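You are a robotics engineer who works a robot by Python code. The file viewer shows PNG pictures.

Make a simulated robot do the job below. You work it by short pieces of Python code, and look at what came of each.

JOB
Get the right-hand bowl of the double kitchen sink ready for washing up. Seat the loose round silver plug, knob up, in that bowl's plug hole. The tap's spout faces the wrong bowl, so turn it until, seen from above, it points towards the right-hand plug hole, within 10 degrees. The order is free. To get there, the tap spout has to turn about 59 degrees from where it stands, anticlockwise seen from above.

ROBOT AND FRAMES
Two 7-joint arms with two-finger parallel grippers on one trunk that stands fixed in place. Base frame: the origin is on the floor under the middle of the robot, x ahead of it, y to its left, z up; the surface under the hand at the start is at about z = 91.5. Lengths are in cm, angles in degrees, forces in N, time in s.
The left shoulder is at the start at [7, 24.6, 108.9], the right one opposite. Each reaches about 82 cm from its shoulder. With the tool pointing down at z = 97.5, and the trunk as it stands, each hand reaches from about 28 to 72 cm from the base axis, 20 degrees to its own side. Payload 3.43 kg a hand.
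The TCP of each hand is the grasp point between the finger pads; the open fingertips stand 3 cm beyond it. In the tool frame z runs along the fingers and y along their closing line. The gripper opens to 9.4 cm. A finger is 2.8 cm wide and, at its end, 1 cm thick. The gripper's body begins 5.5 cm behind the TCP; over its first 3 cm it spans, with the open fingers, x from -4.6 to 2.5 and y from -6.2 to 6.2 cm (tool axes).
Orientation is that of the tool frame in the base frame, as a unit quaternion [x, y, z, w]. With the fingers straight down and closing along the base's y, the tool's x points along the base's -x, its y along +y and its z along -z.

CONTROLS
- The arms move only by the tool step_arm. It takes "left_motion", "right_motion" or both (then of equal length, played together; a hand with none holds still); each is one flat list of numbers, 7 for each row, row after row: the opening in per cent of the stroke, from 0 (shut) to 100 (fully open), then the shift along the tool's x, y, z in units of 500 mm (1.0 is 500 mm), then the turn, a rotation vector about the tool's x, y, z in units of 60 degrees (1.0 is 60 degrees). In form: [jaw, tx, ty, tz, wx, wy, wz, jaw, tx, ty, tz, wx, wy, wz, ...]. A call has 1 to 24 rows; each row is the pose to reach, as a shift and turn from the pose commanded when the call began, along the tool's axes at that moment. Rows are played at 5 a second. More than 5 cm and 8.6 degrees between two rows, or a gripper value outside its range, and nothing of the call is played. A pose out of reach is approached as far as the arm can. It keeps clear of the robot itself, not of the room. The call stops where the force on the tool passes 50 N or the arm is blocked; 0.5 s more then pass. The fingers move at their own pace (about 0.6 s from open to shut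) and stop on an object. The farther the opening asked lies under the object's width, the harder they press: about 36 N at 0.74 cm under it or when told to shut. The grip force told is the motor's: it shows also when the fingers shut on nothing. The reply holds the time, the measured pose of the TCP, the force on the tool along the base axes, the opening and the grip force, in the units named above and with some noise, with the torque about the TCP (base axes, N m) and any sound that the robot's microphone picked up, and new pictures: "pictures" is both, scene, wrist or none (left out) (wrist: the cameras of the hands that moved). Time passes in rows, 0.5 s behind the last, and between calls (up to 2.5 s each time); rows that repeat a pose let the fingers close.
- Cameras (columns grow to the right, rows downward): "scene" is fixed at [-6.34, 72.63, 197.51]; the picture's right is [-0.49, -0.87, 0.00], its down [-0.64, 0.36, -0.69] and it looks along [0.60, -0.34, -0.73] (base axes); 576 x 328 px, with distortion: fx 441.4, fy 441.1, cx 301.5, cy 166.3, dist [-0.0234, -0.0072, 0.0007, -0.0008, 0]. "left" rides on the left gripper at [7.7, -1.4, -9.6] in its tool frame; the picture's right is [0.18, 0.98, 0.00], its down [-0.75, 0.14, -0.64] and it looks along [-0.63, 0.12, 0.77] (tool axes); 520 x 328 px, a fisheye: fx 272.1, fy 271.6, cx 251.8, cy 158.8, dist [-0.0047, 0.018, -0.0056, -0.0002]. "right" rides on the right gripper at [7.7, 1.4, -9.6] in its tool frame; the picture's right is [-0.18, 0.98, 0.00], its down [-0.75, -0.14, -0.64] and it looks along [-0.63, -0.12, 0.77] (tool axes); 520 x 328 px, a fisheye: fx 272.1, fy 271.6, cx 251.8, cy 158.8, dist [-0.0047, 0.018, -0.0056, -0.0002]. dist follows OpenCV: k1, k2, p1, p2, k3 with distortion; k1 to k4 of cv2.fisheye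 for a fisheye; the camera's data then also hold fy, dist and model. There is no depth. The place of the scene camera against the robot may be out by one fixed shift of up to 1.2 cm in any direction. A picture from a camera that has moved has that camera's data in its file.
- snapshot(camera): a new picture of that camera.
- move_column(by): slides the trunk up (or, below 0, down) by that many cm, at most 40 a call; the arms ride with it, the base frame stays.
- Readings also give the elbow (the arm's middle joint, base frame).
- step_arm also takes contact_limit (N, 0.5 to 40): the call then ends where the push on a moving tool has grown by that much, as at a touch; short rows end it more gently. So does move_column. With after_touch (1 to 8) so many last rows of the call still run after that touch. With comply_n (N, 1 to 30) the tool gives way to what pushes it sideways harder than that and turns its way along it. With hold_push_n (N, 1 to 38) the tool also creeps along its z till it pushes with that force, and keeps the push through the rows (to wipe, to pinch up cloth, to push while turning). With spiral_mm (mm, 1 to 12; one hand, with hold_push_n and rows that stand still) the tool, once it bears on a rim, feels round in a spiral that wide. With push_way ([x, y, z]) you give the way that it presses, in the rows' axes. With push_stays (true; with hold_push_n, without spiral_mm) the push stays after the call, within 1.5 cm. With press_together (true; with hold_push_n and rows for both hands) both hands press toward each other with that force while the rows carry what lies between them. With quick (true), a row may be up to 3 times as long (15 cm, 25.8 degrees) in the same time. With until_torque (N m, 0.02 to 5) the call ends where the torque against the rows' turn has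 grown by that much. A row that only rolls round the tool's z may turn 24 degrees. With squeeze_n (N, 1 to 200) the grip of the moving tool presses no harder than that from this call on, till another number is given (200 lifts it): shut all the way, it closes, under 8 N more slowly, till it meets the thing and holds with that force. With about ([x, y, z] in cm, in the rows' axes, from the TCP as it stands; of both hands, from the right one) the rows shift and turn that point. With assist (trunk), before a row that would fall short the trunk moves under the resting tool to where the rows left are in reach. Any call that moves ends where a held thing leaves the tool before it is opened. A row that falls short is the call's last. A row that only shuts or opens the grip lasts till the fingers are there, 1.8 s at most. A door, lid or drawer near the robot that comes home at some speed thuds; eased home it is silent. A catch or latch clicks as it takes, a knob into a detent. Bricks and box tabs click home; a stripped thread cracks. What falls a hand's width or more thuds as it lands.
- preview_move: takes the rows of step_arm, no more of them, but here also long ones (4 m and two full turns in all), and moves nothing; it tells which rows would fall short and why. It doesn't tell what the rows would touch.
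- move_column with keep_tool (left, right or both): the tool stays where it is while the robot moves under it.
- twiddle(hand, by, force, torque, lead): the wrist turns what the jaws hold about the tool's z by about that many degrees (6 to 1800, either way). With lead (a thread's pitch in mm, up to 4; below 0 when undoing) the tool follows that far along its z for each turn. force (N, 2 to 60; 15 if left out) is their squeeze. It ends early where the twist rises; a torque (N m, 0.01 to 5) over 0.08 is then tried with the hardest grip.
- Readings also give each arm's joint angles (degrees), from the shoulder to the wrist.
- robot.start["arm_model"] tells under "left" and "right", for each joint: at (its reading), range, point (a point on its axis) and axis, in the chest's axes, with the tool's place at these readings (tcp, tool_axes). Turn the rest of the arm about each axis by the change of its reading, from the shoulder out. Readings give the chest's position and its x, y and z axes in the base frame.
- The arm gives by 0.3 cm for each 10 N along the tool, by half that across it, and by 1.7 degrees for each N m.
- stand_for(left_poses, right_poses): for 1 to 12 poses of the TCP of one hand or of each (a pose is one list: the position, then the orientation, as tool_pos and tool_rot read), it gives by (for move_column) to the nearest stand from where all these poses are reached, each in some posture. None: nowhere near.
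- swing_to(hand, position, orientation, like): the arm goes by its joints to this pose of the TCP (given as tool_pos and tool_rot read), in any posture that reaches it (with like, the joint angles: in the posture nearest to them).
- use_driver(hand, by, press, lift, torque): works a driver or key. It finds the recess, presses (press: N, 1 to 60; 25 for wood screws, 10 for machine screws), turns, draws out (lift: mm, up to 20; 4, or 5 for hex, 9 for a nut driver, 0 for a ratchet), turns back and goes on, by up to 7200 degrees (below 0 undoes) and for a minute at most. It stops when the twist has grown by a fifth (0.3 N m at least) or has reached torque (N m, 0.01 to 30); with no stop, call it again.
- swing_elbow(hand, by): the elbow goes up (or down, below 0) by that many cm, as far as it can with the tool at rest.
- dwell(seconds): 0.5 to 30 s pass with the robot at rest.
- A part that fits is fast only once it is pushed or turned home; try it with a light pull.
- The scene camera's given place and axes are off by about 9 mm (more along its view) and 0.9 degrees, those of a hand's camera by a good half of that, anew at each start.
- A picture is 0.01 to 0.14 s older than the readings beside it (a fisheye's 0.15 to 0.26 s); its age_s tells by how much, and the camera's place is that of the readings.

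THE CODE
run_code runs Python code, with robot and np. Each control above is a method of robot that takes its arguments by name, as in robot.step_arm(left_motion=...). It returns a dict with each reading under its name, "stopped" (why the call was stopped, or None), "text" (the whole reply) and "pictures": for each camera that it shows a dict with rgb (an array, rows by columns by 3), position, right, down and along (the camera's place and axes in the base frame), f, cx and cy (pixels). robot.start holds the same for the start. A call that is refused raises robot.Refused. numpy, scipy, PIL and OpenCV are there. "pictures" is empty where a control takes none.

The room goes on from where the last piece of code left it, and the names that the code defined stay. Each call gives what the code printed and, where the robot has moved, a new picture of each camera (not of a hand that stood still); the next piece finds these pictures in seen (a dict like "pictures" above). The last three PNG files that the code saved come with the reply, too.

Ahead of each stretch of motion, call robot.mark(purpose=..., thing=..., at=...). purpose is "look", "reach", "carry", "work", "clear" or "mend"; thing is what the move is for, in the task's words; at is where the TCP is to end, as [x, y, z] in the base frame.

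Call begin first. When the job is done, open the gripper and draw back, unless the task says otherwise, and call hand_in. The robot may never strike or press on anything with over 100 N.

Request:
begin()

```text
The code runs in /workdir/runs/start0.
clock: 0.0
left_tool_pos: [36.73, 45.76, 120.17]
left_tool_rot: [0.0, 1.0, 0.0, 0.0]
left_ft_force: [0.5, 0.1, 0.4]
left_wrist_torque: [0.0, 0.01, -0.01]
left_opening: 9.39
left_finger_force: 0.0
left_joint angles: [169.5, -11.8, -49.7, 94.1, 49.6, -106.8, -15.3]
left_elbow: [14.04, 20.91, 136.88]
right_tool_pos: [49.13, 3.49, 119.04]
right_tool_rot: [0.0, 1.0, 0.002, 0.0]
right_ft_force: [0.2, 0.6, 1.1]
right_wrist_torque: [0.02, 0.01, -0.02]
right_opening: 9.41
right_finger_force: 0.0
right_joint angles: [135.0, -1.2, 70.9, 54.9, 92.2, 127.2, -171.9]
right_elbow: [28.24, -21.4, 128.82]
trunk travel left (down, up): [-66.9, 17.1]
chest position: [0.02, 0.0, 109.43]
chest axes: [[1.0, -0.0023, -0.0001], [0.0023, 1.0, -0.0001], [0.0001, 0.0001, 1.0]]
at 0 s; pictures: scene, right, left
```

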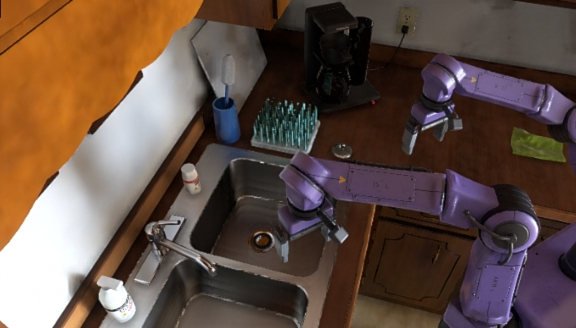

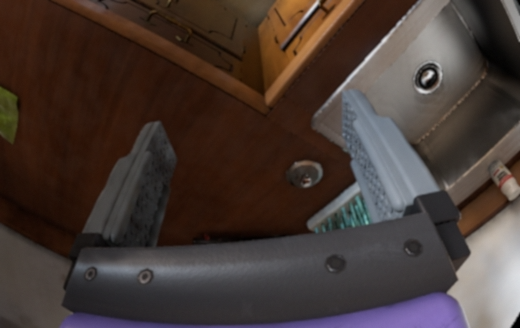

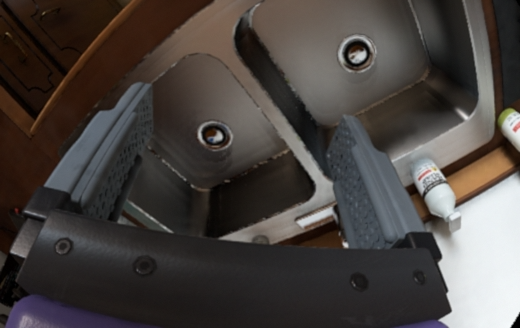

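```python
import cv2, json
from PIL import Image
S=robot.start
print(S.keys())
for k,p in S['pictures'].items():
    print(k,{a:b for a,b in p.items() if a!='rgb'})
    Image.fromarray(p['rgb']).resize((p['rgb'].shape[1]*3,p['rgb'].shape[0]*3),Image.LANCZOS).save(f'{k}0.png')
print(S['arm_model'])
```

```text
dict_keys(['stopped', 'text', 'clock', 'left_tool_pos', 'left_tool_rot', 'left_ft_force', 'left_wrist_torque', 'left_opening', 'left_finger_force', 'left_joint angles', 'left_elbow', 'right_tool_pos', 'right_tool_rot', 'right_ft_force', 'right_wrist_torque', 'right_opening', 'right_finger_force', 'right_joint angles', 'right_elbow', 'trunk travel left (down, up)', 'chest position', 'chest axes', 'pictures', 'arm_model'])
scene {'position': array([ -6.34,  72.63, 197.51]), 'right': array([-0.4886, -0.8725,  0.    ]), 'down': array([-0.635 ,  0.3556, -0.6858]), 'along': array([ 0.5983, -0.3351, -0.7278]), 'f': 441.4, 'cx': 301.5, 'cy': 166.3, 'fy': 441.1, 'dist': array([-0.0234, -0.0072,  0.0007, -0.0008,  0.    ]), 'model': 'radial', 'age_s': 0.039}
right {'position': array([ 41.41,   4.85, 128.72]), 'right': array([0.1873, 0.9823, 0.0021]), 'down': array([ 0.7527, -0.1449,  0.6422]), 'along': array([ 0.6312, -0.1187, -0.7665]), 'f': 272.1, 'cx': 251.8, 'cy': 158.8, 'fy': 271.6, 'dist': array([-0.0047,  0.018 , -0.0056, -0.0002]), 'model': 'fisheye', 'age_s': 0.178}
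left {'position': array([ 29.03,  44.33, 129.6 ]), 'right': array([-0.1826,  0.9832,  0.002 ]), 'down': array([0.7539, 0.1387, 0.6422]), 'along': array([ 0.6311,  0.1188, -0.7666]), 'f': 272.1, 'cx': 251.8, 'cy': 158.8, 'fy': 271.6, 'dist': array([-0.0047,  0.018 , -0.0056, -0.0002]), 'model': 'fisheye', 'age_s': 0.197}
{'left': {'at': [169.51, -11.8, -49.69, 94.06, 49.58, -106.81, -15.34], 'range': [[-66.0, 170.0], [-23.0, 147.0], [-147.0, 147.0], [2.0, 144.0], [-164.0, 164.0], [-164.0, 164.0], [-172.0, 172.0]], 'point': [[6.99, 17.69, -0.39], [6.99, 24.61, -0.39], [8.53, 22.84, 7.97], [14.11, 20.9, 27.59], [21.74, 28.58, 30.09], [36.52, 45.84, 29.35], [36.53, 45.85, 23.85]], 'axis': [[0.0, -1.0, -0.0001], [-0.9833, 0.0, 0.1819], [-0.178, 0.2046, -0.9625], [-0.7258, 0.6332, 0.2689], [-0.6502, -0.7591, 0.0325], [0.2304, -0.8349, 0.4999], [-0.0007, -0.0005, 1.0]], 'slides': [False, False, False, False, False, False, False], 'tcp': [36.54, 45.85, 10.35], 'tool_axes': [[-1.0, -0.002, -0.0007], [-0.002, 1.0, 0.0005], [0.0007, 0.0005, -1.0]]}, 'right': {'at': [135.04, -1.17, 70.88, 54.93, 92.19, 127.19, -171.89], 'range': [[-66.0, 170.0], [-23.0, 147.0], [-147.0, 147.0], [2.0, 144.0], [-164.0, 164.0], [-164.0, 164.0], [-172.0, 172.0]], 'point': [[6.99, -17.72, -0.39], [6.99, -24.64, -0.4], [13.12, -24.46, 5.75], [28.08, -21.25, 19.37], [35.68, -14.41, 23.71], [48.97, 3.44, 28.39], [48.98, 3.46, 22.89]], 'axis': [[0.0, -1.0, -0.0001], [0.7077, 0.0001, -0.7065], [0.7063, 0.0204, 0.7076], [-0.6734, 0.3274, 0.6628], [0.5844, 0.7849, 0.206], [-0.1217, 0.8586, -0.498], [0.0013, 0.0028, -1.0]], 'slides': [False, False, False, False, False, False, False], 'tcp': [49.0, 3.49, 9.39], 'tool_axes': [[-1.0, -0.0002, -0.0013], [-0.0002, 1.0, 0.0028], [0.0013, 0.0028, -1.0]]}}
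at 0 s; pictures: scene0.png, right0.png, left0.png
```

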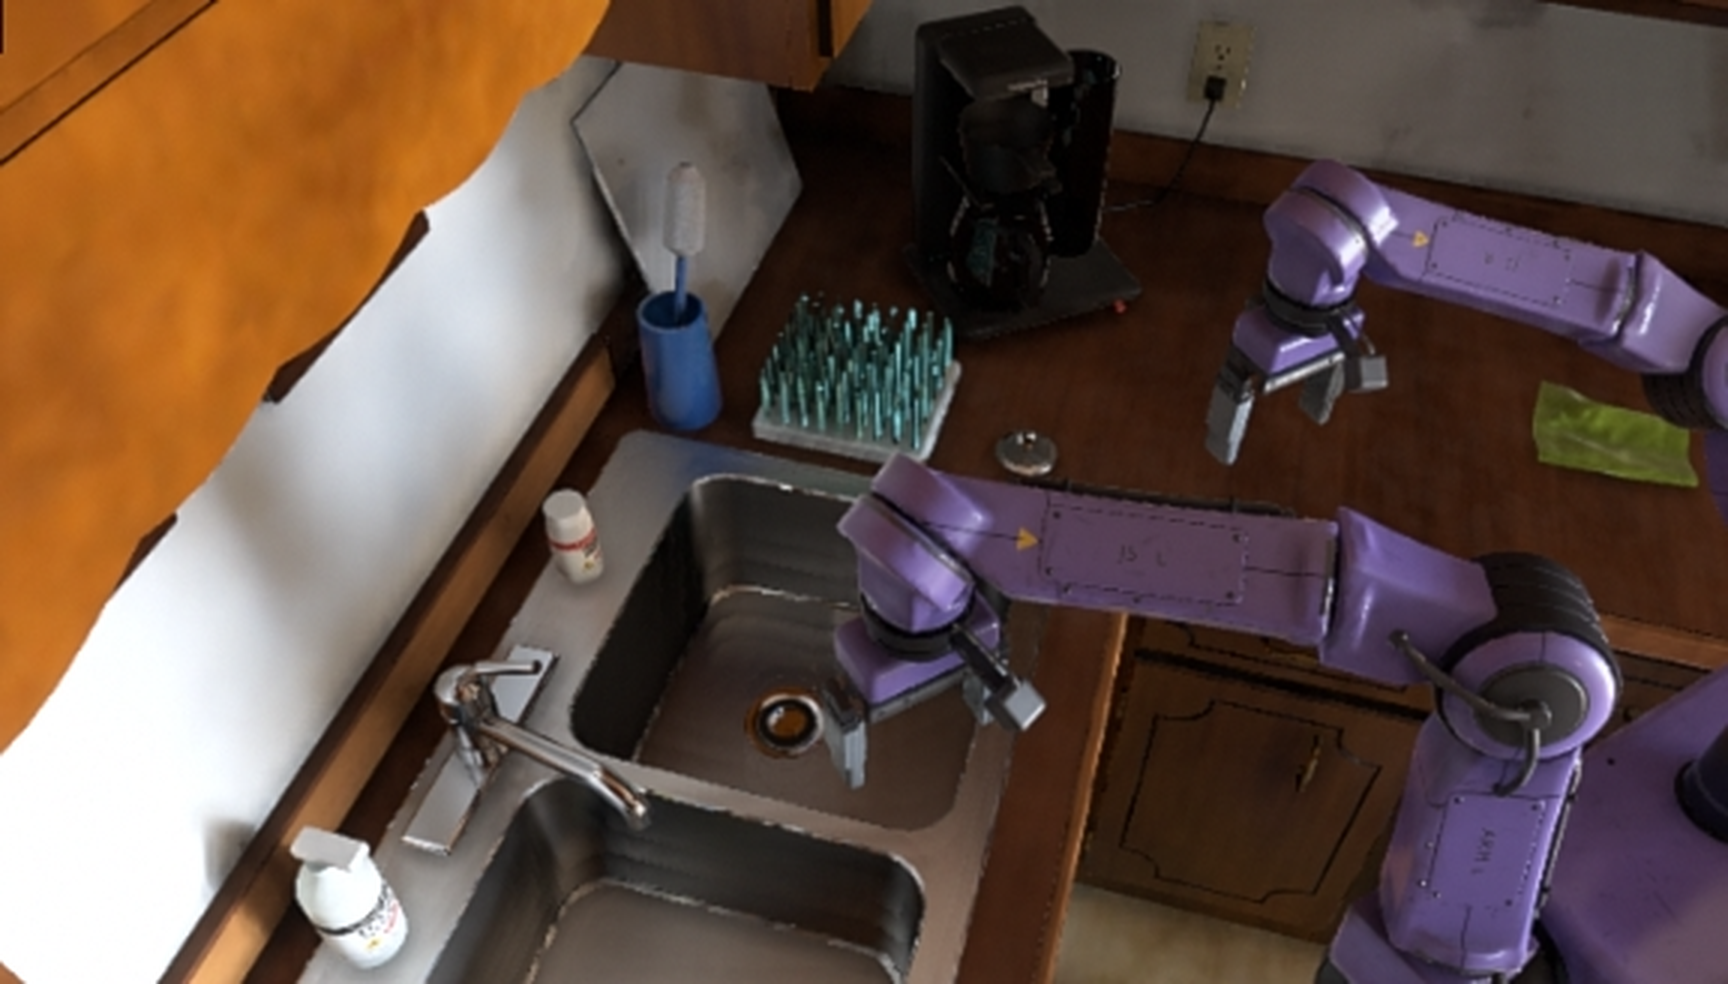

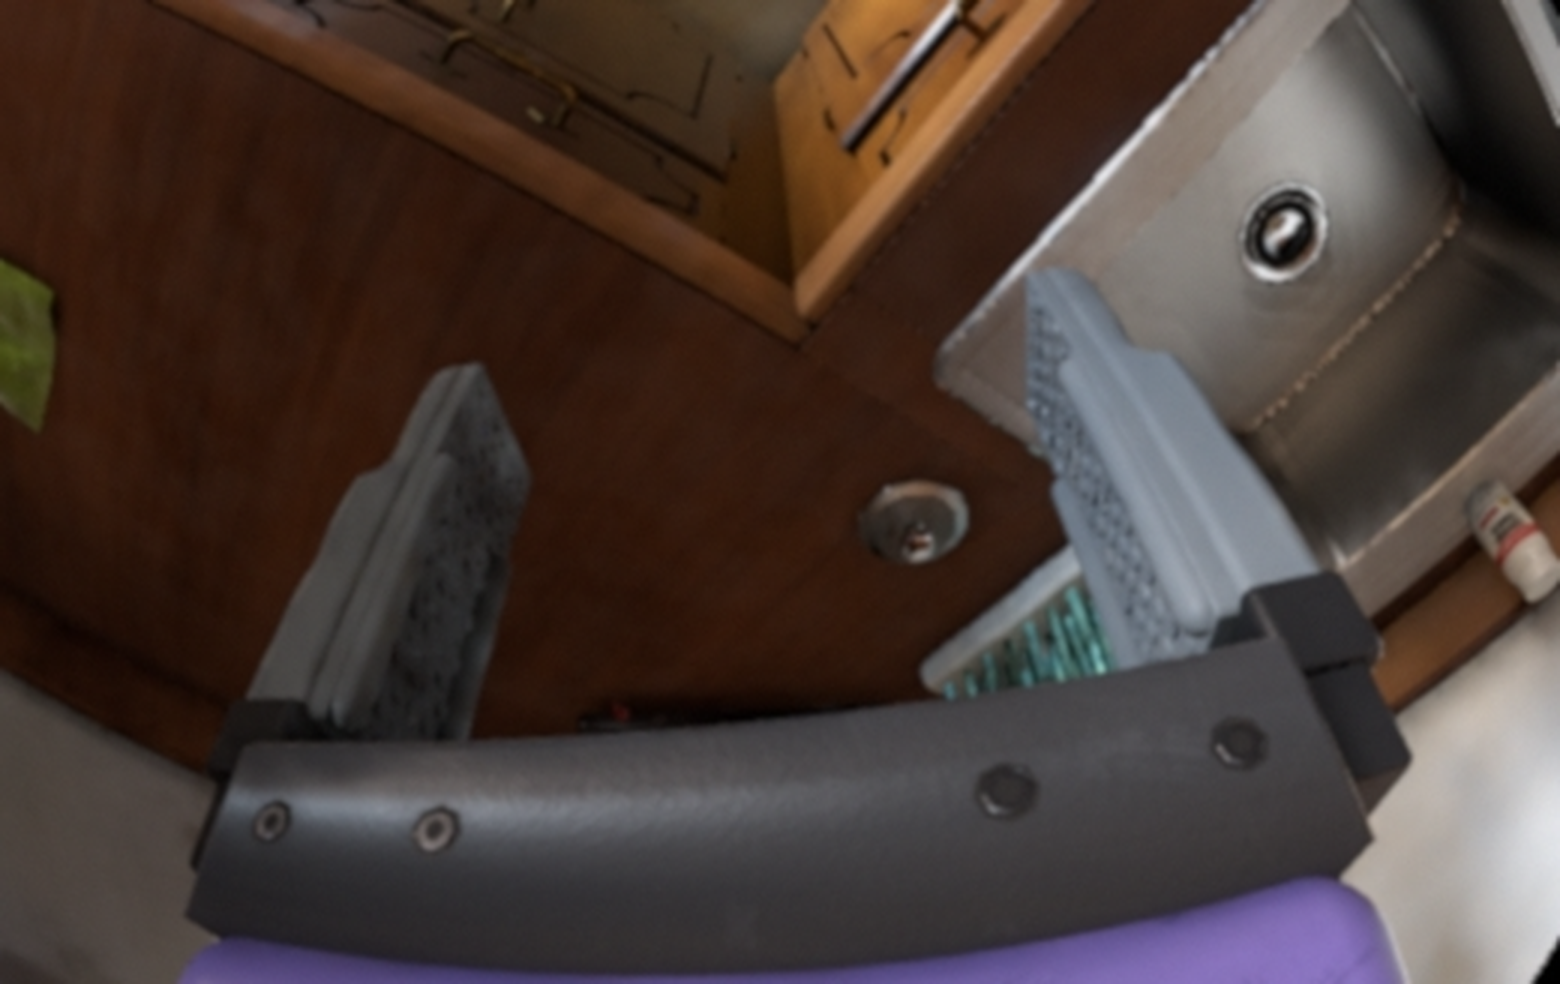

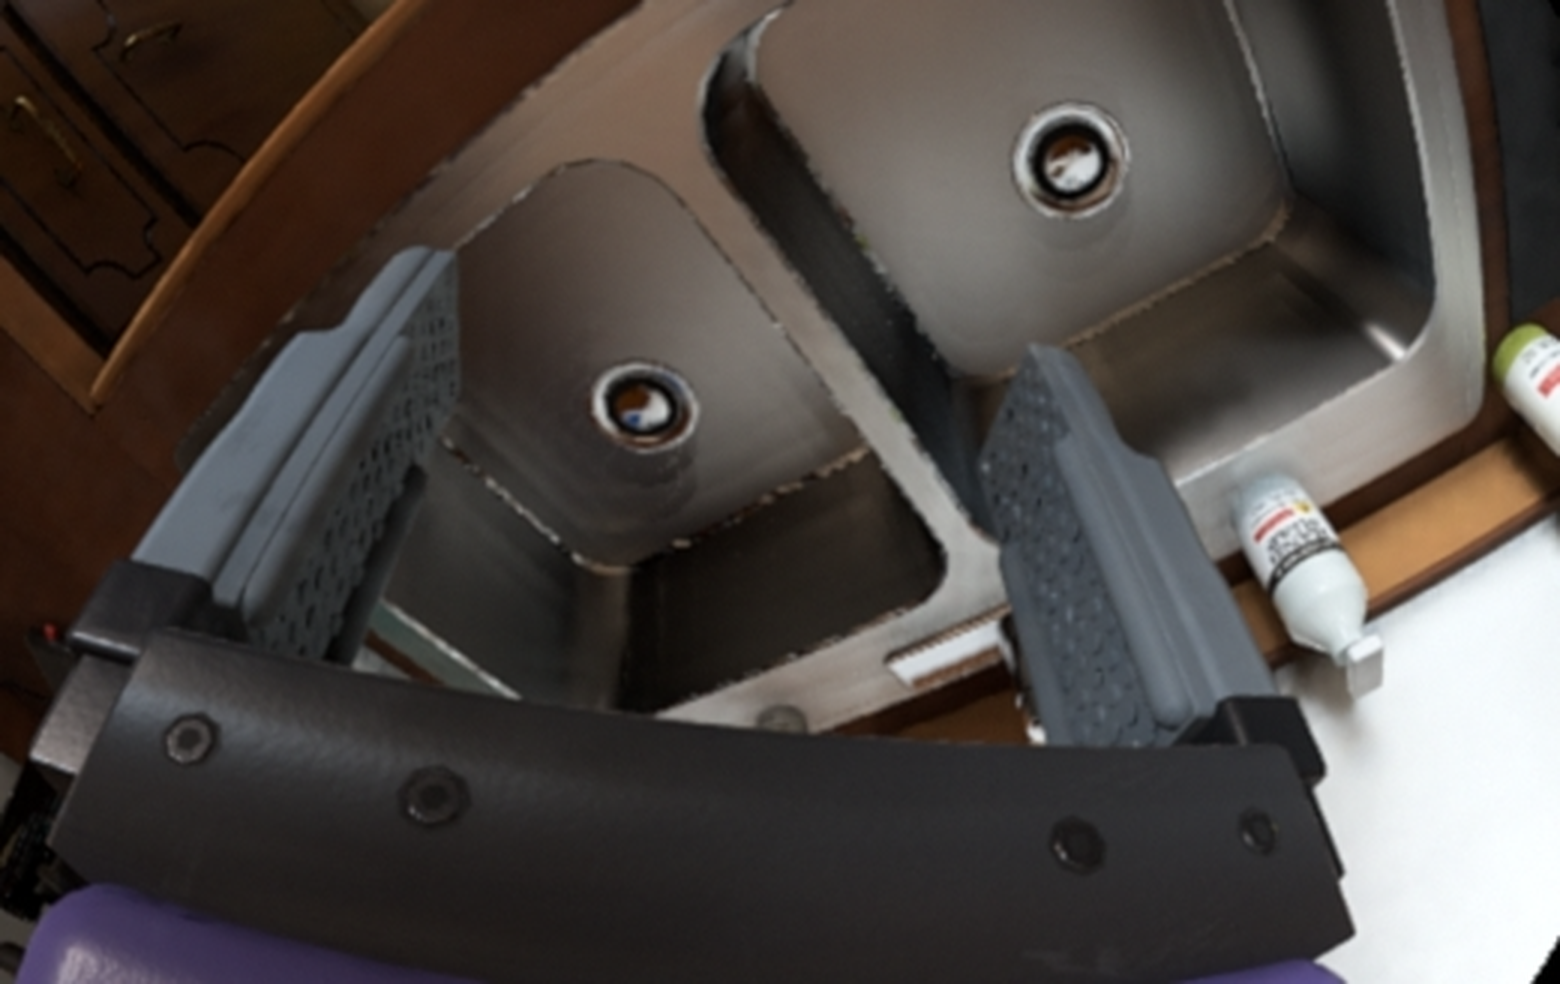

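```python
from scipy.spatial.transform import Rotation as Rot
np.set_printoptions(precision=2,suppress=True)
def K(p): return np.array([[p['f'],0,p['cx']],[0,p['fy'],p['cy']],[0,0,1.]])
def Rc(p): return np.array([p['right'],p['down'],p['along']]).T
def ray(p,uv):
    a=np.array(uv,float).reshape(1,1,2)
    if p['model']=='fisheye': n=cv2.fisheye.undistortPoints(a,K(p),np.array(p['dist'],float))
    else: n=cv2.undistortPoints(a,K(p),np.array(p['dist'],float))
    d=Rc(p)@np.array([*n.ravel(),1.]); return np.array(p['position'],float),d/np.linalg.norm(d)
def proj(p,X):
    X=np.atleast_2d(np.array(X,float)); c=(X-p['position'])@Rc(p)
    if p['model']=='fisheye': u,_=cv2.fisheye.projectPoints(c.reshape(-1,1,3),np.zeros(3),np.zeros(3),K(p),np.array(p['dist'],float))
    else: u,_=cv2.projectPoints(c.reshape(-1,1,3),np.zeros(3),np.zeros(3),K(p),np.array(p['dist'],float))
    return u.reshape(-1,2)
def onz(p,uv,z):
    o,d=ray(p,uv); return o+d*(z-o[2])/d[2]
def tri(*obs):
    A=np.zeros((3,3));b=np.zeros(3);rs=[ray(p,uv) for p,uv in obs]
    for o,d in rs:
        M=np.eye(3)-np.outer(d,d);A+=M;b+=M@o
    X=np.linalg.solve(A,b)
    return X,[round(float(np.linalg.norm(np.cross(X-o,d))),2) for o,d in rs]
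def crop(p,box,s,name,gam=1.0):
    im=Image.fromarray((255*(p['rgb']/255.)**gam).astype(np.uint8)).crop(box); im=im.resize((im.width*s,im.height*s),Image.BICUBIC); im.save(name); return im
def u3(x,y): return ((x+.5)/3-.5,(y+.5)/3-.5)
P0=S['pictures']; sc,ri,le=P0['scene'],P0['right'],P0['left']
print('hole',tri((sc,u3(785,720)),(ri,u3(1285,232)),(le,u3(645,406))))
print('hole rl',tri((ri,u3(1285,232)),(le,u3(645,406))))
print('plug',tri((sc,u3(1026,453)),(ri,u3(914,522))))
print('plug knob',tri((sc,u3(1027,440)),(ri,u3(919,543))))
print('lefthole',onz(le,u3(1070,160),76))
crop(sc,(125,200,235,295),12,'a.png',.8); crop(sc,(322,135,362,170),24,'b.png',.8); crop(ri,(280,150,330,200),20,'c.png',.7)
```

```text
hole (array([69.89, 43.31, 74.33]), [2.15, 0.97, 1.41])
hole rl (array([68.18, 42.46, 75.22]), [0.18, 0.18])
plug (array([80.08,  8.19, 90.4 ]), [1.05, 1.05])
plug knob (array([80.15,  8.2 , 92.36]), [1.07, 1.07])
lefthole [40.63 68.92 76.  ]
at 0 s; pictures: a.png, b.png, c.png
```

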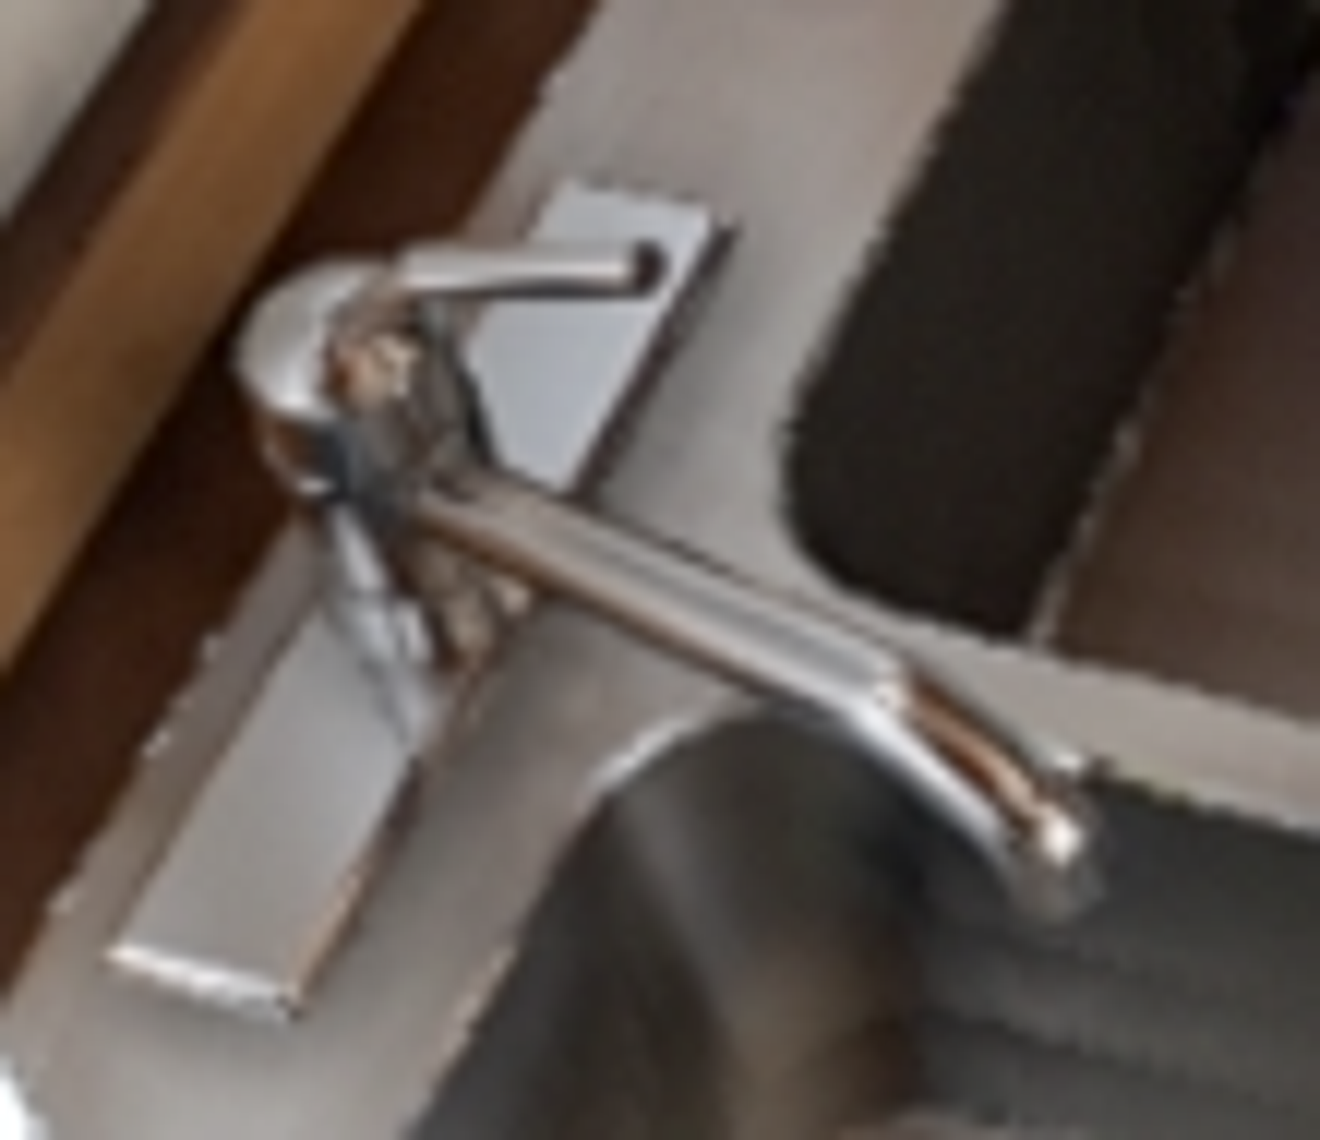

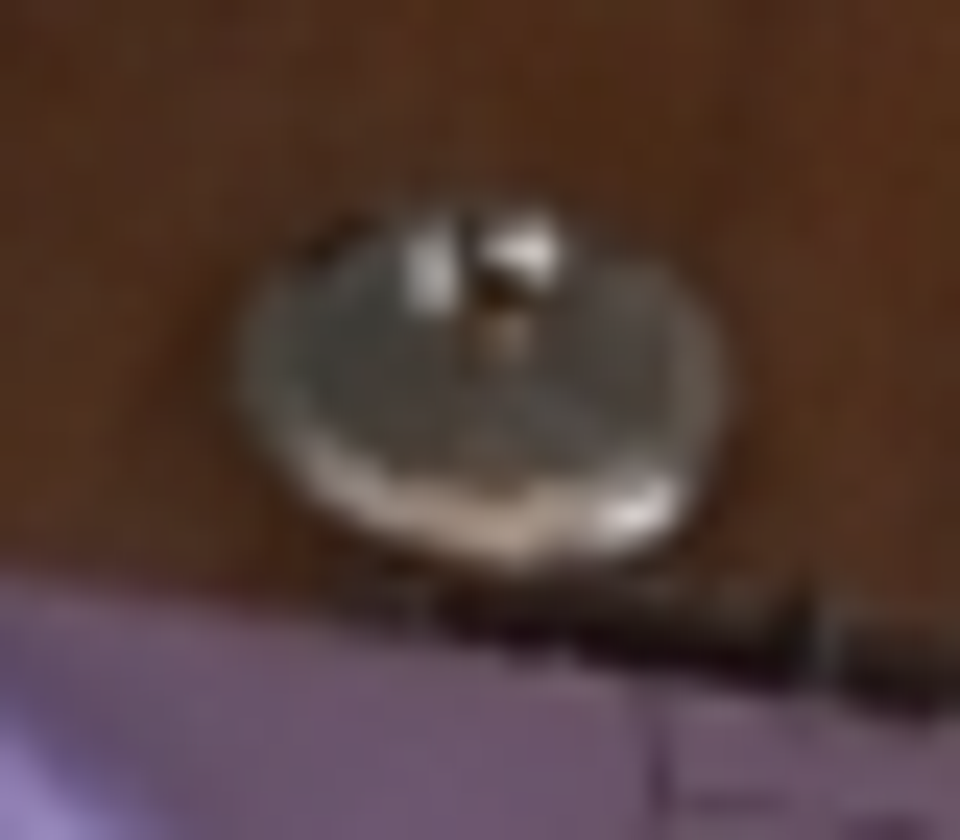

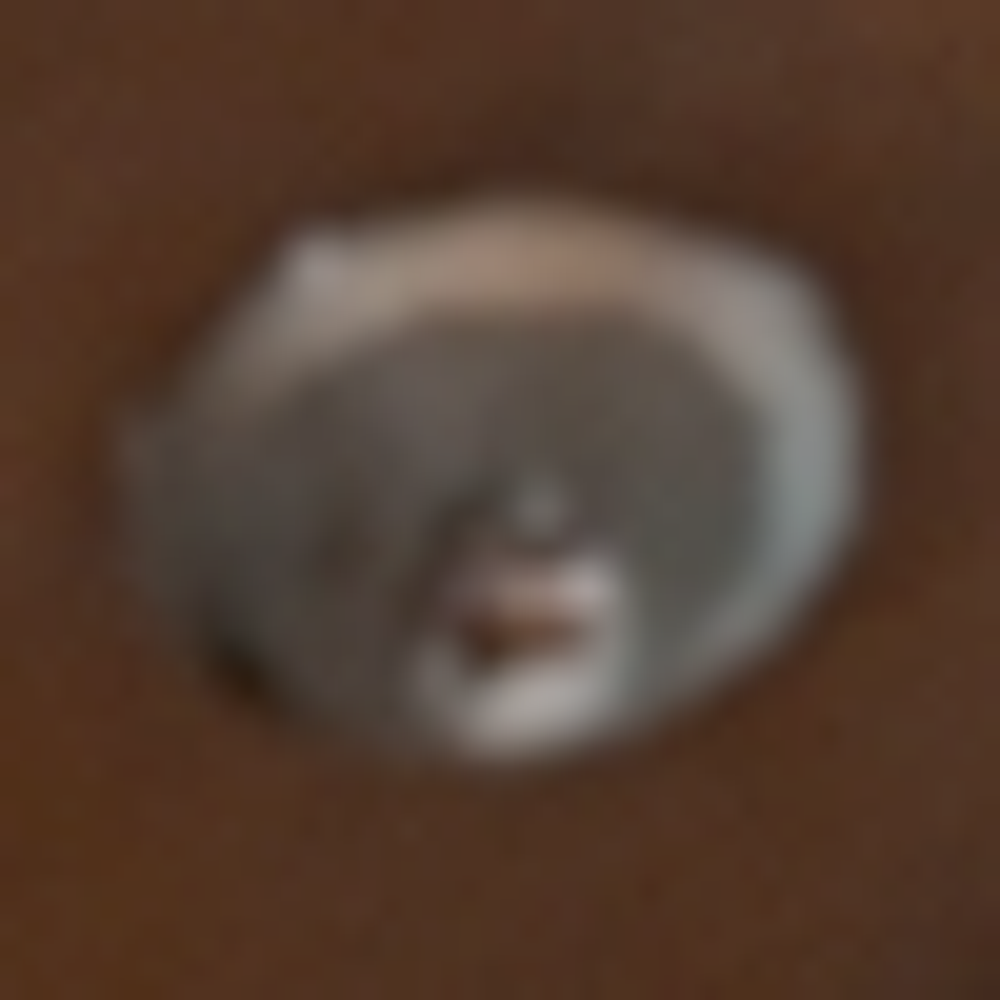

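```python
def ortho(p,z,x0,x1,y0,y1,s=8,gam=.75,grid=10):
    # up=+x, left=+y
    xs=np.arange(x1,x0,-1/s); ys=np.arange(y1,y0,-1/s)
    Y,X=np.meshgrid(ys,xs); P=np.stack([X,Y,np.full_like(X,z)],-1).reshape(-1,3)
    uv=proj(p,P).reshape(*X.shape,2).astype(np.float32)
    im=cv2.remap((255*(p['rgb']/255.)**gam).astype(np.uint8),uv[...,0],uv[...,1],cv2.INTER_CUBIC)
    im[(((P-p['position'])@p['along'])<=0).reshape(X.shape)]=0
    if grid:
      ov=im.copy()
      for x in np.arange(np.ceil(x0/grid)*grid,x1,grid):
        r=int(round((x1-x)*s)); cv2.line(ov,(0,r),(im.shape[1],r),(0,255,255),1); cv2.putText(ov,f'{x:g}',(2,r-2),0,.5,(255,255,0),1); cv2.putText(im,f'{x:g}',(2,r-2),0,.5,(255,255,0),1)
      for y in np.arange(np.ceil(y0/grid)*grid,y1,grid):
        c=int(round((y1-y)*s)); cv2.line(ov,(c,0),(c,im.shape[0]),(0,255,255),1); cv2.putText(ov,f'{y:g}',(c+2,14),0,.5,(255,255,0),1); cv2.putText(im,f'{y:g}',(c+2,14),0,.5,(255,255,0),1)
      im=cv2.addWeighted(im,.65,ov,.35,0)
    return im
for n,p in (('a',sc),('b',ri),('c',le)):
    Image.fromarray(ortho(p,91.5,0,125,-25,110)).save(n+'.png')
```

```text
at 0 s; pictures: a.png, b.png, c.png
```

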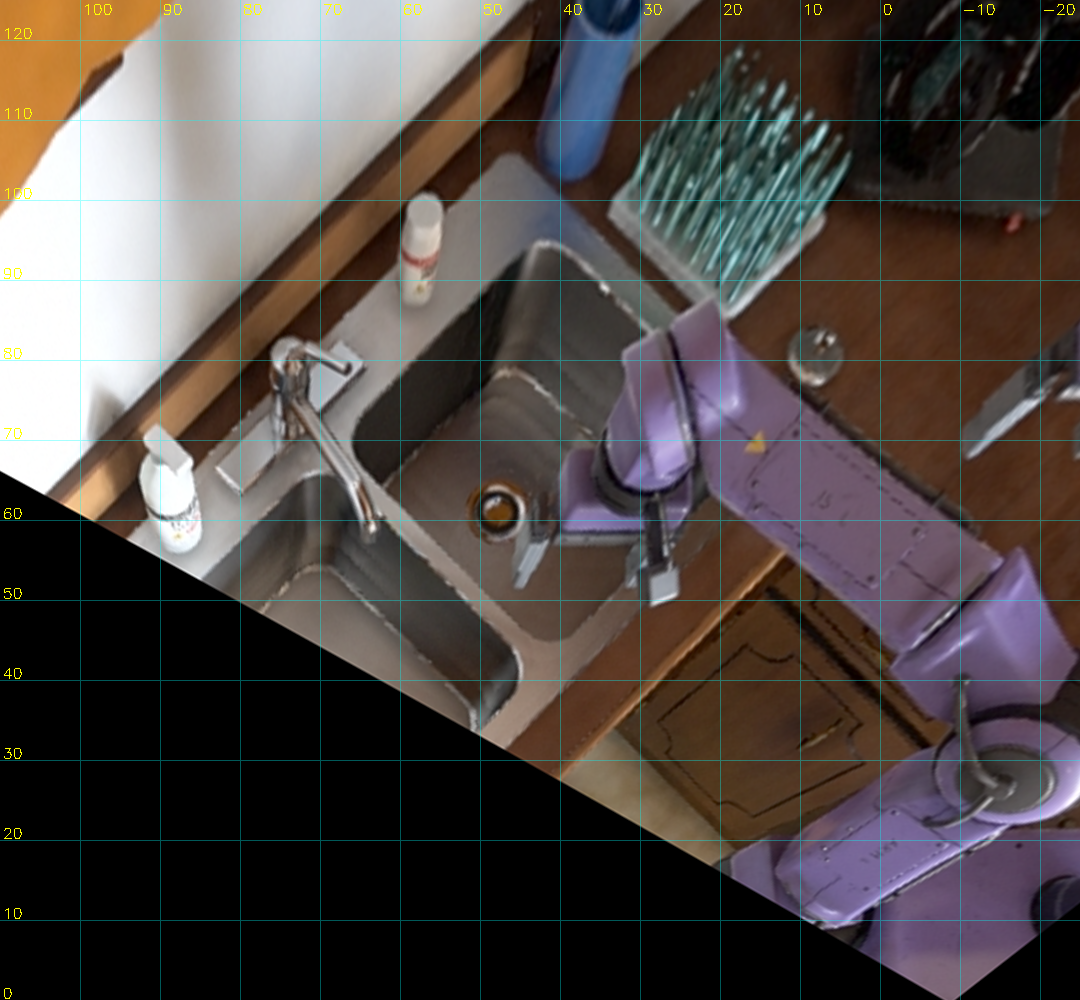

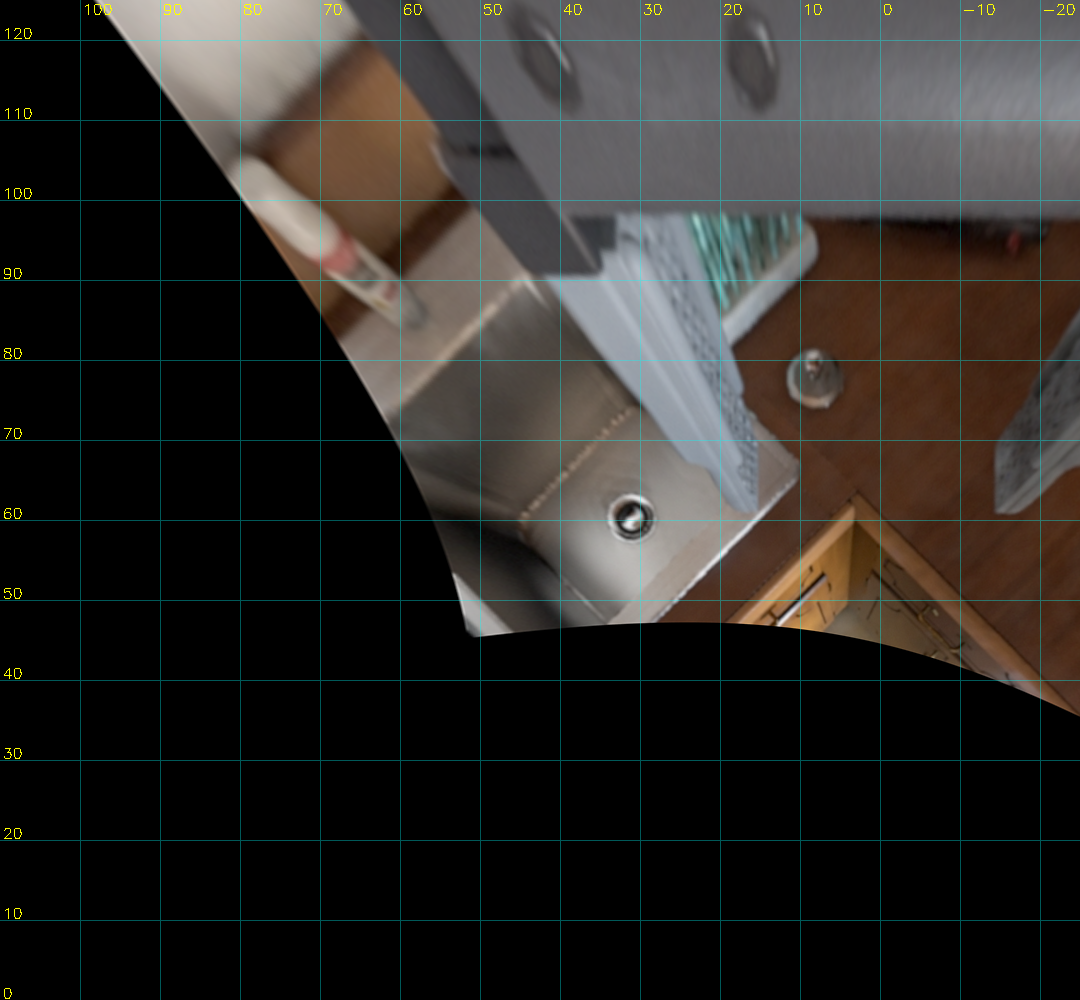

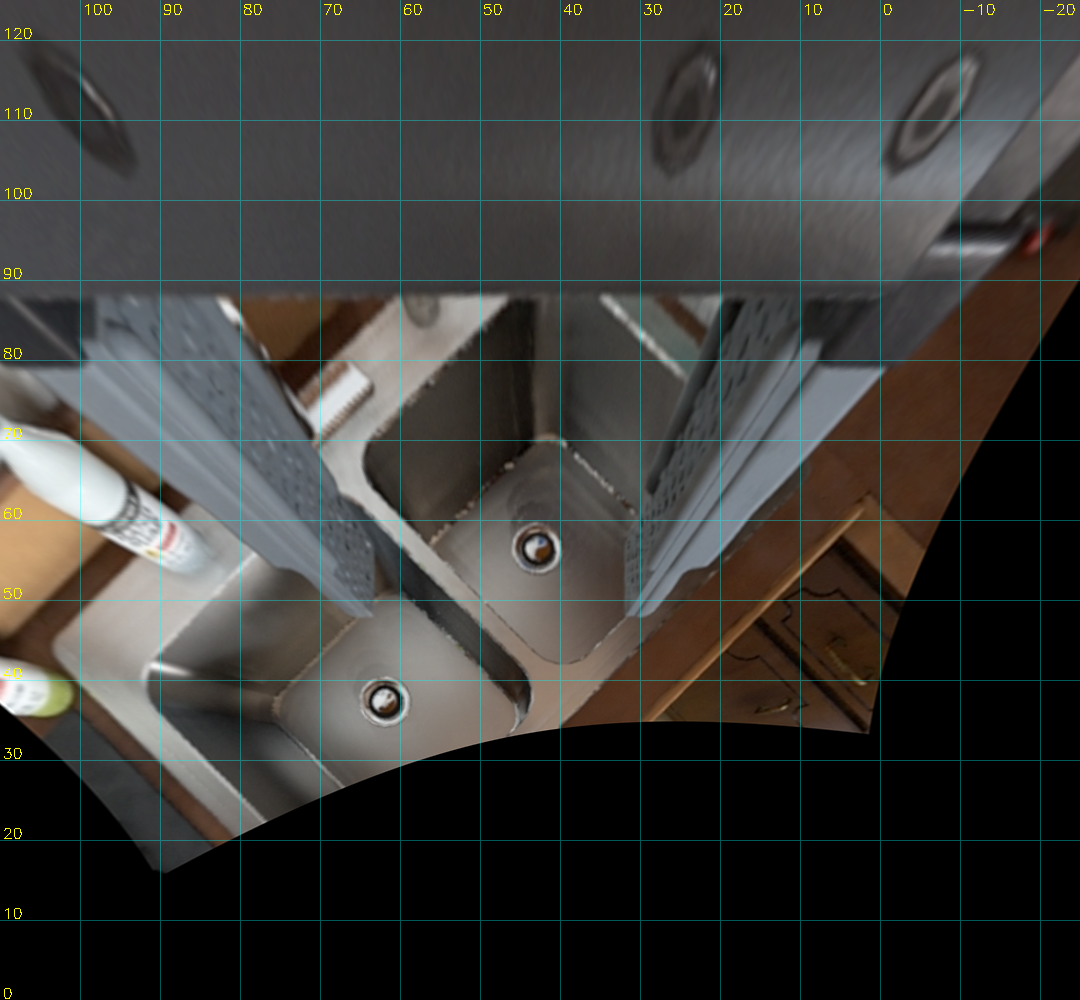

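```python
R0=Rot.from_quat([0,1,0,0])
def ori(head,tilt,lean=0): return Rot.from_euler('z',head,degrees=True)*Rot.from_euler('x',lean,degrees=True)*Rot.from_euler('y',-tilt,degrees=True)*R0
def pose(r,h): return np.array(r[h+'_tool_pos'],float),Rot.from_quat(r[h+'_tool_rot'])
def rows(base,path):
    p0,r0=base; out=[]
    for p,r,o in path:
        out+=[float(np.clip(o/9.4*100,0,100)),*(r0.inv().apply(p-p0)/50),*((r0.inv()*r).as_rotvec(degrees=True)/60)]
    return [float(v) for v in out]
def ease(t): return t*t*(3-2*t)
def line(a,b,o0,o1,n,e=ease):
    rv=(a[1].inv()*b[1]).as_rotvec()
    return [(a[0]+(b[0]-a[0])*s,a[1]*Rot.from_rotvec(rv*s),o0+(o1-o0)*s) for s in [e(i/n) for i in range(1,n+1)]]
L=pose(S,'left'); Rr=pose(S,'right')
knob=np.array([77.3,8.3,94.])
for t in (25,28,30,32,35,38):
    r=ori(-13,t); g=knob-2.3*r.apply([0,0,1])
    print(t,g,robot.stand_for(left_poses=[[*g,*r.as_quat()]])['text'])
r=ori(-13,34); pre=(knob-11.3*r.apply([0,0,1]),r)
Rp=(np.array([44,-13,120.]),ori(-15,0))
pl=line(L,pre,9.4,5.5,18); pr=line(Rr,Rp,9.4,9.4,10); pr+= [pr[-1]]*8
print(robot.preview_move(left_motion=rows(L,pl),right_motion=rows(Rr,pr))['text'])
r=ori(16,34); g=np.array([68.2,42.5,77])-2.3*r.apply([0,0,1])
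print(robot.stand_for(left_poses=[[*g,*r.as_quat()]])['text'])
```

```text
25 [76.35  8.52 96.08] by: None
28 [76.25  8.54 96.03] by: None
30 [76.18  8.56 95.99] by: None
32 [76.11  8.57 95.95] by: None
35 [76.01  8.6  95.88] by: None
38 [75.92  8.62 95.81] by: 0.0
every row is in reach
by: -10.0
at 0 s; pictures: scene
```

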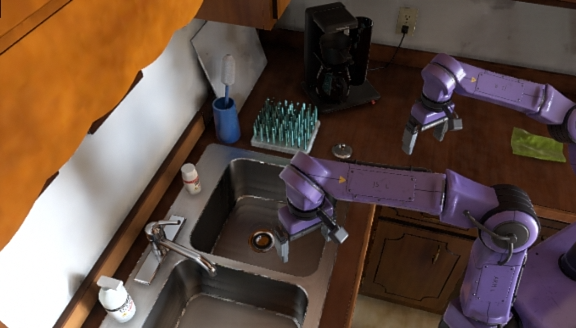

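```python
for t in (28,30,32,34,36,38,40):
    r=ori(-13,t); g=knob-2.3*r.apply([0,0,1]); pre=(knob-11.3*r.apply([0,0,1]),r)
    pl=line(L,pre,9.4,5.5,14)+line(pre,(g,r),5.5,4,4)
    print(t,robot.preview_move(left_motion=rows(L,pl),right_motion=rows(Rr,pr))['text'])
from scipy.optimize import least_squares
def fk(q,h='left',chest=np.array([0,0,109.43])):
    m=S['arm_model'][h]; R=Rot.identity(); t=np.zeros(3); pts=[]
    for i in range(7):
        p=np.array(m['point'][i]); a=np.array(m['axis'][i]); a/=np.linalg.norm(a)
        pts.append(R.apply(p)+t+chest)
        Ri=Rot.from_rotvec(a*np.radians(q[i]-m['at'][i]))
        t=t+R.apply(p-Ri.apply(p)); R=R*Ri
    return R.apply(m['tcp'])+t+chest,R*Rot.from_matrix(np.array(m['tool_axes']).T),np.array(pts)
q=np.array(S['left_joint angles']);
for e in (2,5,10,15,20,30):
    q[3]=e; _,_,pts=fk(q); print(e,np.linalg.norm(pts[5]-pts[1]))
```

```text
28 every row is in reach
30 every row is in reach
32 every row is in reach
34 every row is in reach
36 every row is in reach
38 every row is in reach
40 every row is in reach
2 62.49681284073847
5 62.602070257787446
10 62.68262027150418
15 62.644456470778046
20 62.48765261240843
30 61.81956585360592
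at 0 s; pictures: scene
```

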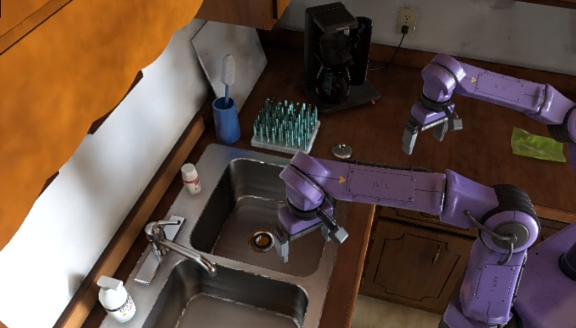

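```python
rg=ori(-13,35); pre=(knob-11.3*rg.apply([0,0,1]),rg)
pl=line(L,pre,9.4,5.5,18)
robot.mark(purpose='reach',thing='round silver plug',at=[float(v) for v in pre[0]])
r1=robot.step_arm(left_motion=rows(L,pl),right_motion=rows(Rr,pr))
print(r1['text'])
cmd=pre
v1=robot.snapshot(camera='left'); print(v1['text']); 
def big(p,n='a.png',gam=.8): crop(p,(0,0,p['rgb'].shape[1],p['rgb'].shape[0]),3,n,gam)
big(v1['pictures']['left'])
```

```text
clock: 4.8
left_tool_pos: [70.89, 9.9, 102.82]
left_tool_rot: [0.109, 0.948, -0.035, 0.297]
left_ft_force: [0.1, 0.1, 0.3]
left_wrist_torque: [0.01, 0.01, -0.02]
left_opening: 5.52
left_finger_force: 0.1
left_joint angles: [136.6, -13.7, 2.9, 66.7, 23.4, -39.8, 2.8]
left_elbow: [28.54, 17.73, 127.28]
right_tool_pos: [43.85, -12.96, 120.02]
right_tool_rot: [0.13, 0.991, 0.001, 0.002]
right_ft_force: [-0.1, -0.1, 0.5]
right_wrist_torque: [0.01, 0.01, 0.01]
right_opening: 9.41
right_finger_force: 0.1
right_joint angles: [145.3, 32.0, 68.4, 89.4, 90.0, 126.9, -157.0]
right_elbow: [22.79, -37.53, 130.16]
left joints allow a turn about the tool's z of: [220.0, -30.0]
right joints allow a turn about the tool's z of: [330.0, -10.0]
trunk travel left (down, up): [-66.9, 17.1]
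chest position: [-0.03, -0.03, 109.46]
chest axes: [[1.0, 0.0, -0.0002], [0.0, 1.0, 0.0001], [0.0002, -0.0001, 1.0]]
taken
at 5 s; pictures: scene, right, left, a.png
```

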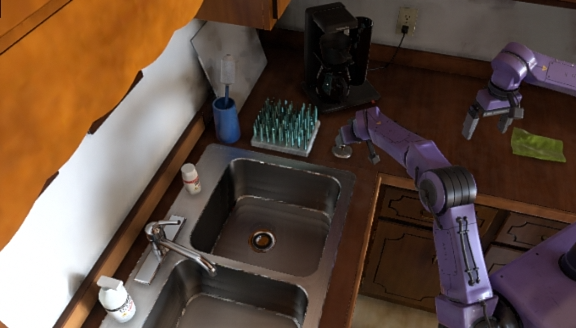

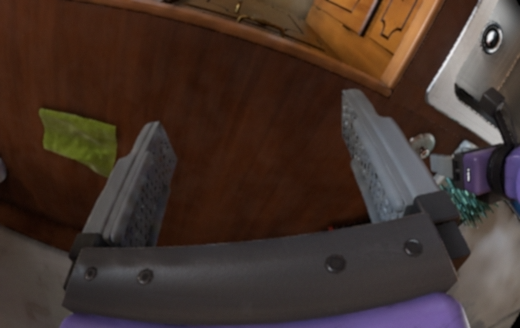

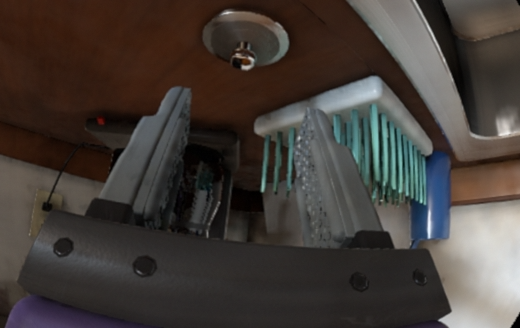

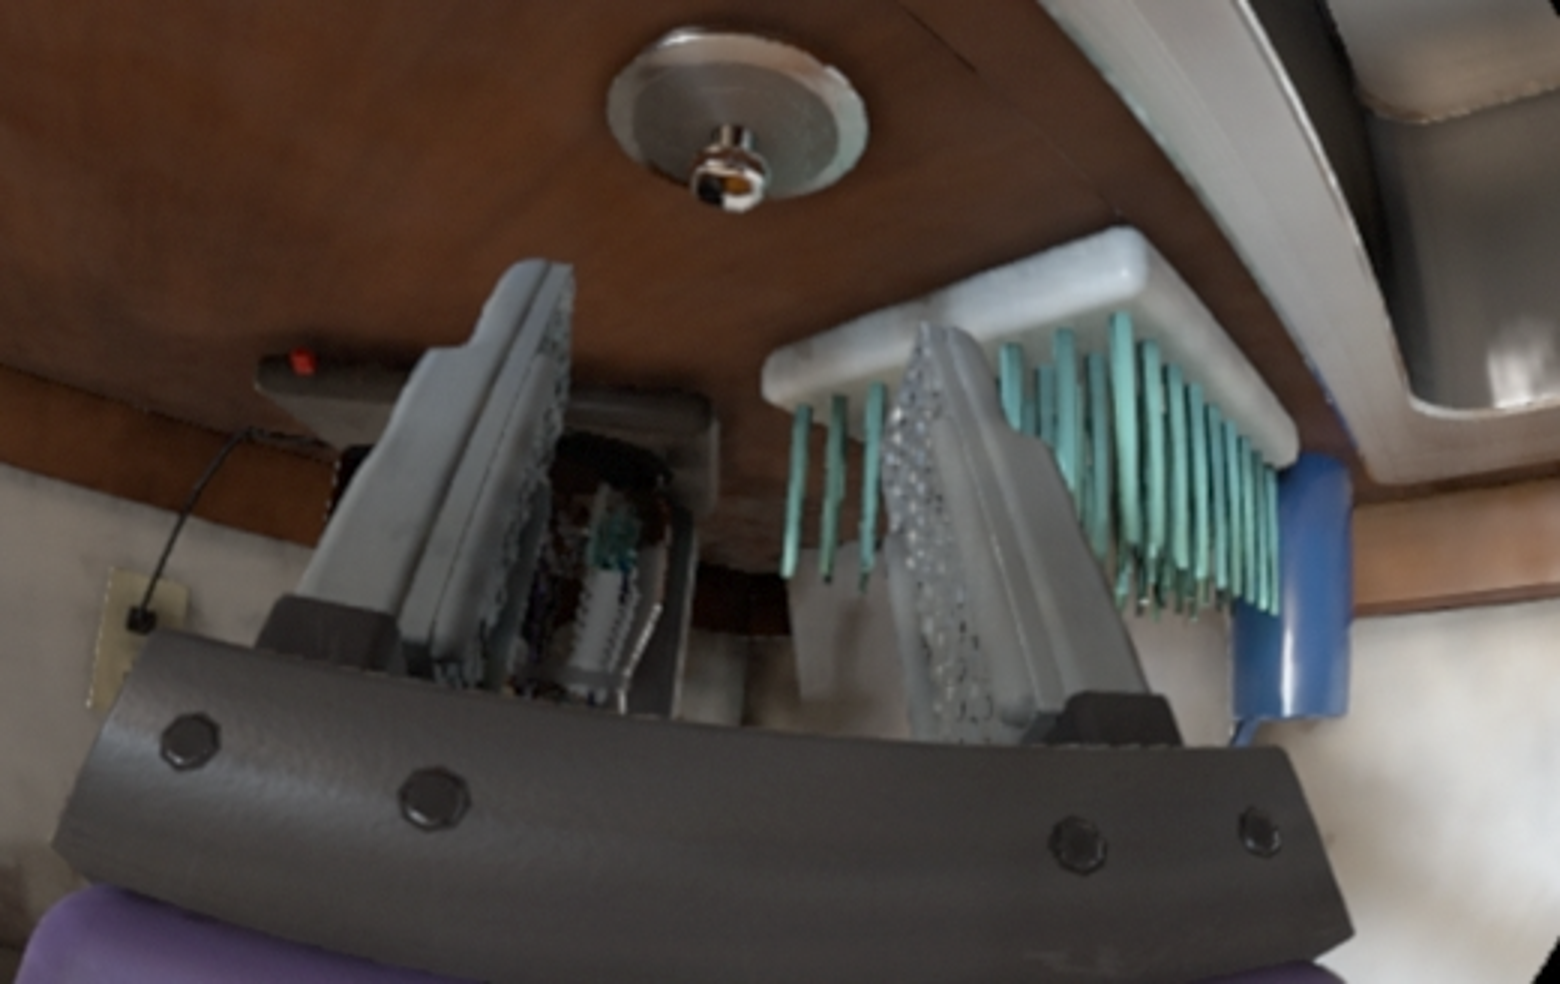

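```python
le1=v1['pictures']['left']; ri1=seen['right']; sc1=seen['scene']
def avg(cam,n=6):
    ps=[robot.snapshot(camera=cam)['pictures'][cam] for _ in range(n)]
    p=dict(ps[0]); p['rgb']=np.mean([q['rgb'] for q in ps],0).round().astype(np.uint8)
    for k in ('position','right','down','along'): p[k]=np.mean([q[k] for q in ps],0)
    return p
print(le1['position'],seen['left']['position'],le1['along'])
crop(le1,(195,0,297,80),12,'a.png',.7); big(ri1,'b.png'); big(sc1,'c.png')
```

```text
[ 59.12  11.07 106.46] [ 59.12  11.07 106.46] [ 0.96 -0.1  -0.27]
at 5 s; pictures: a.png, b.png, c.png
```

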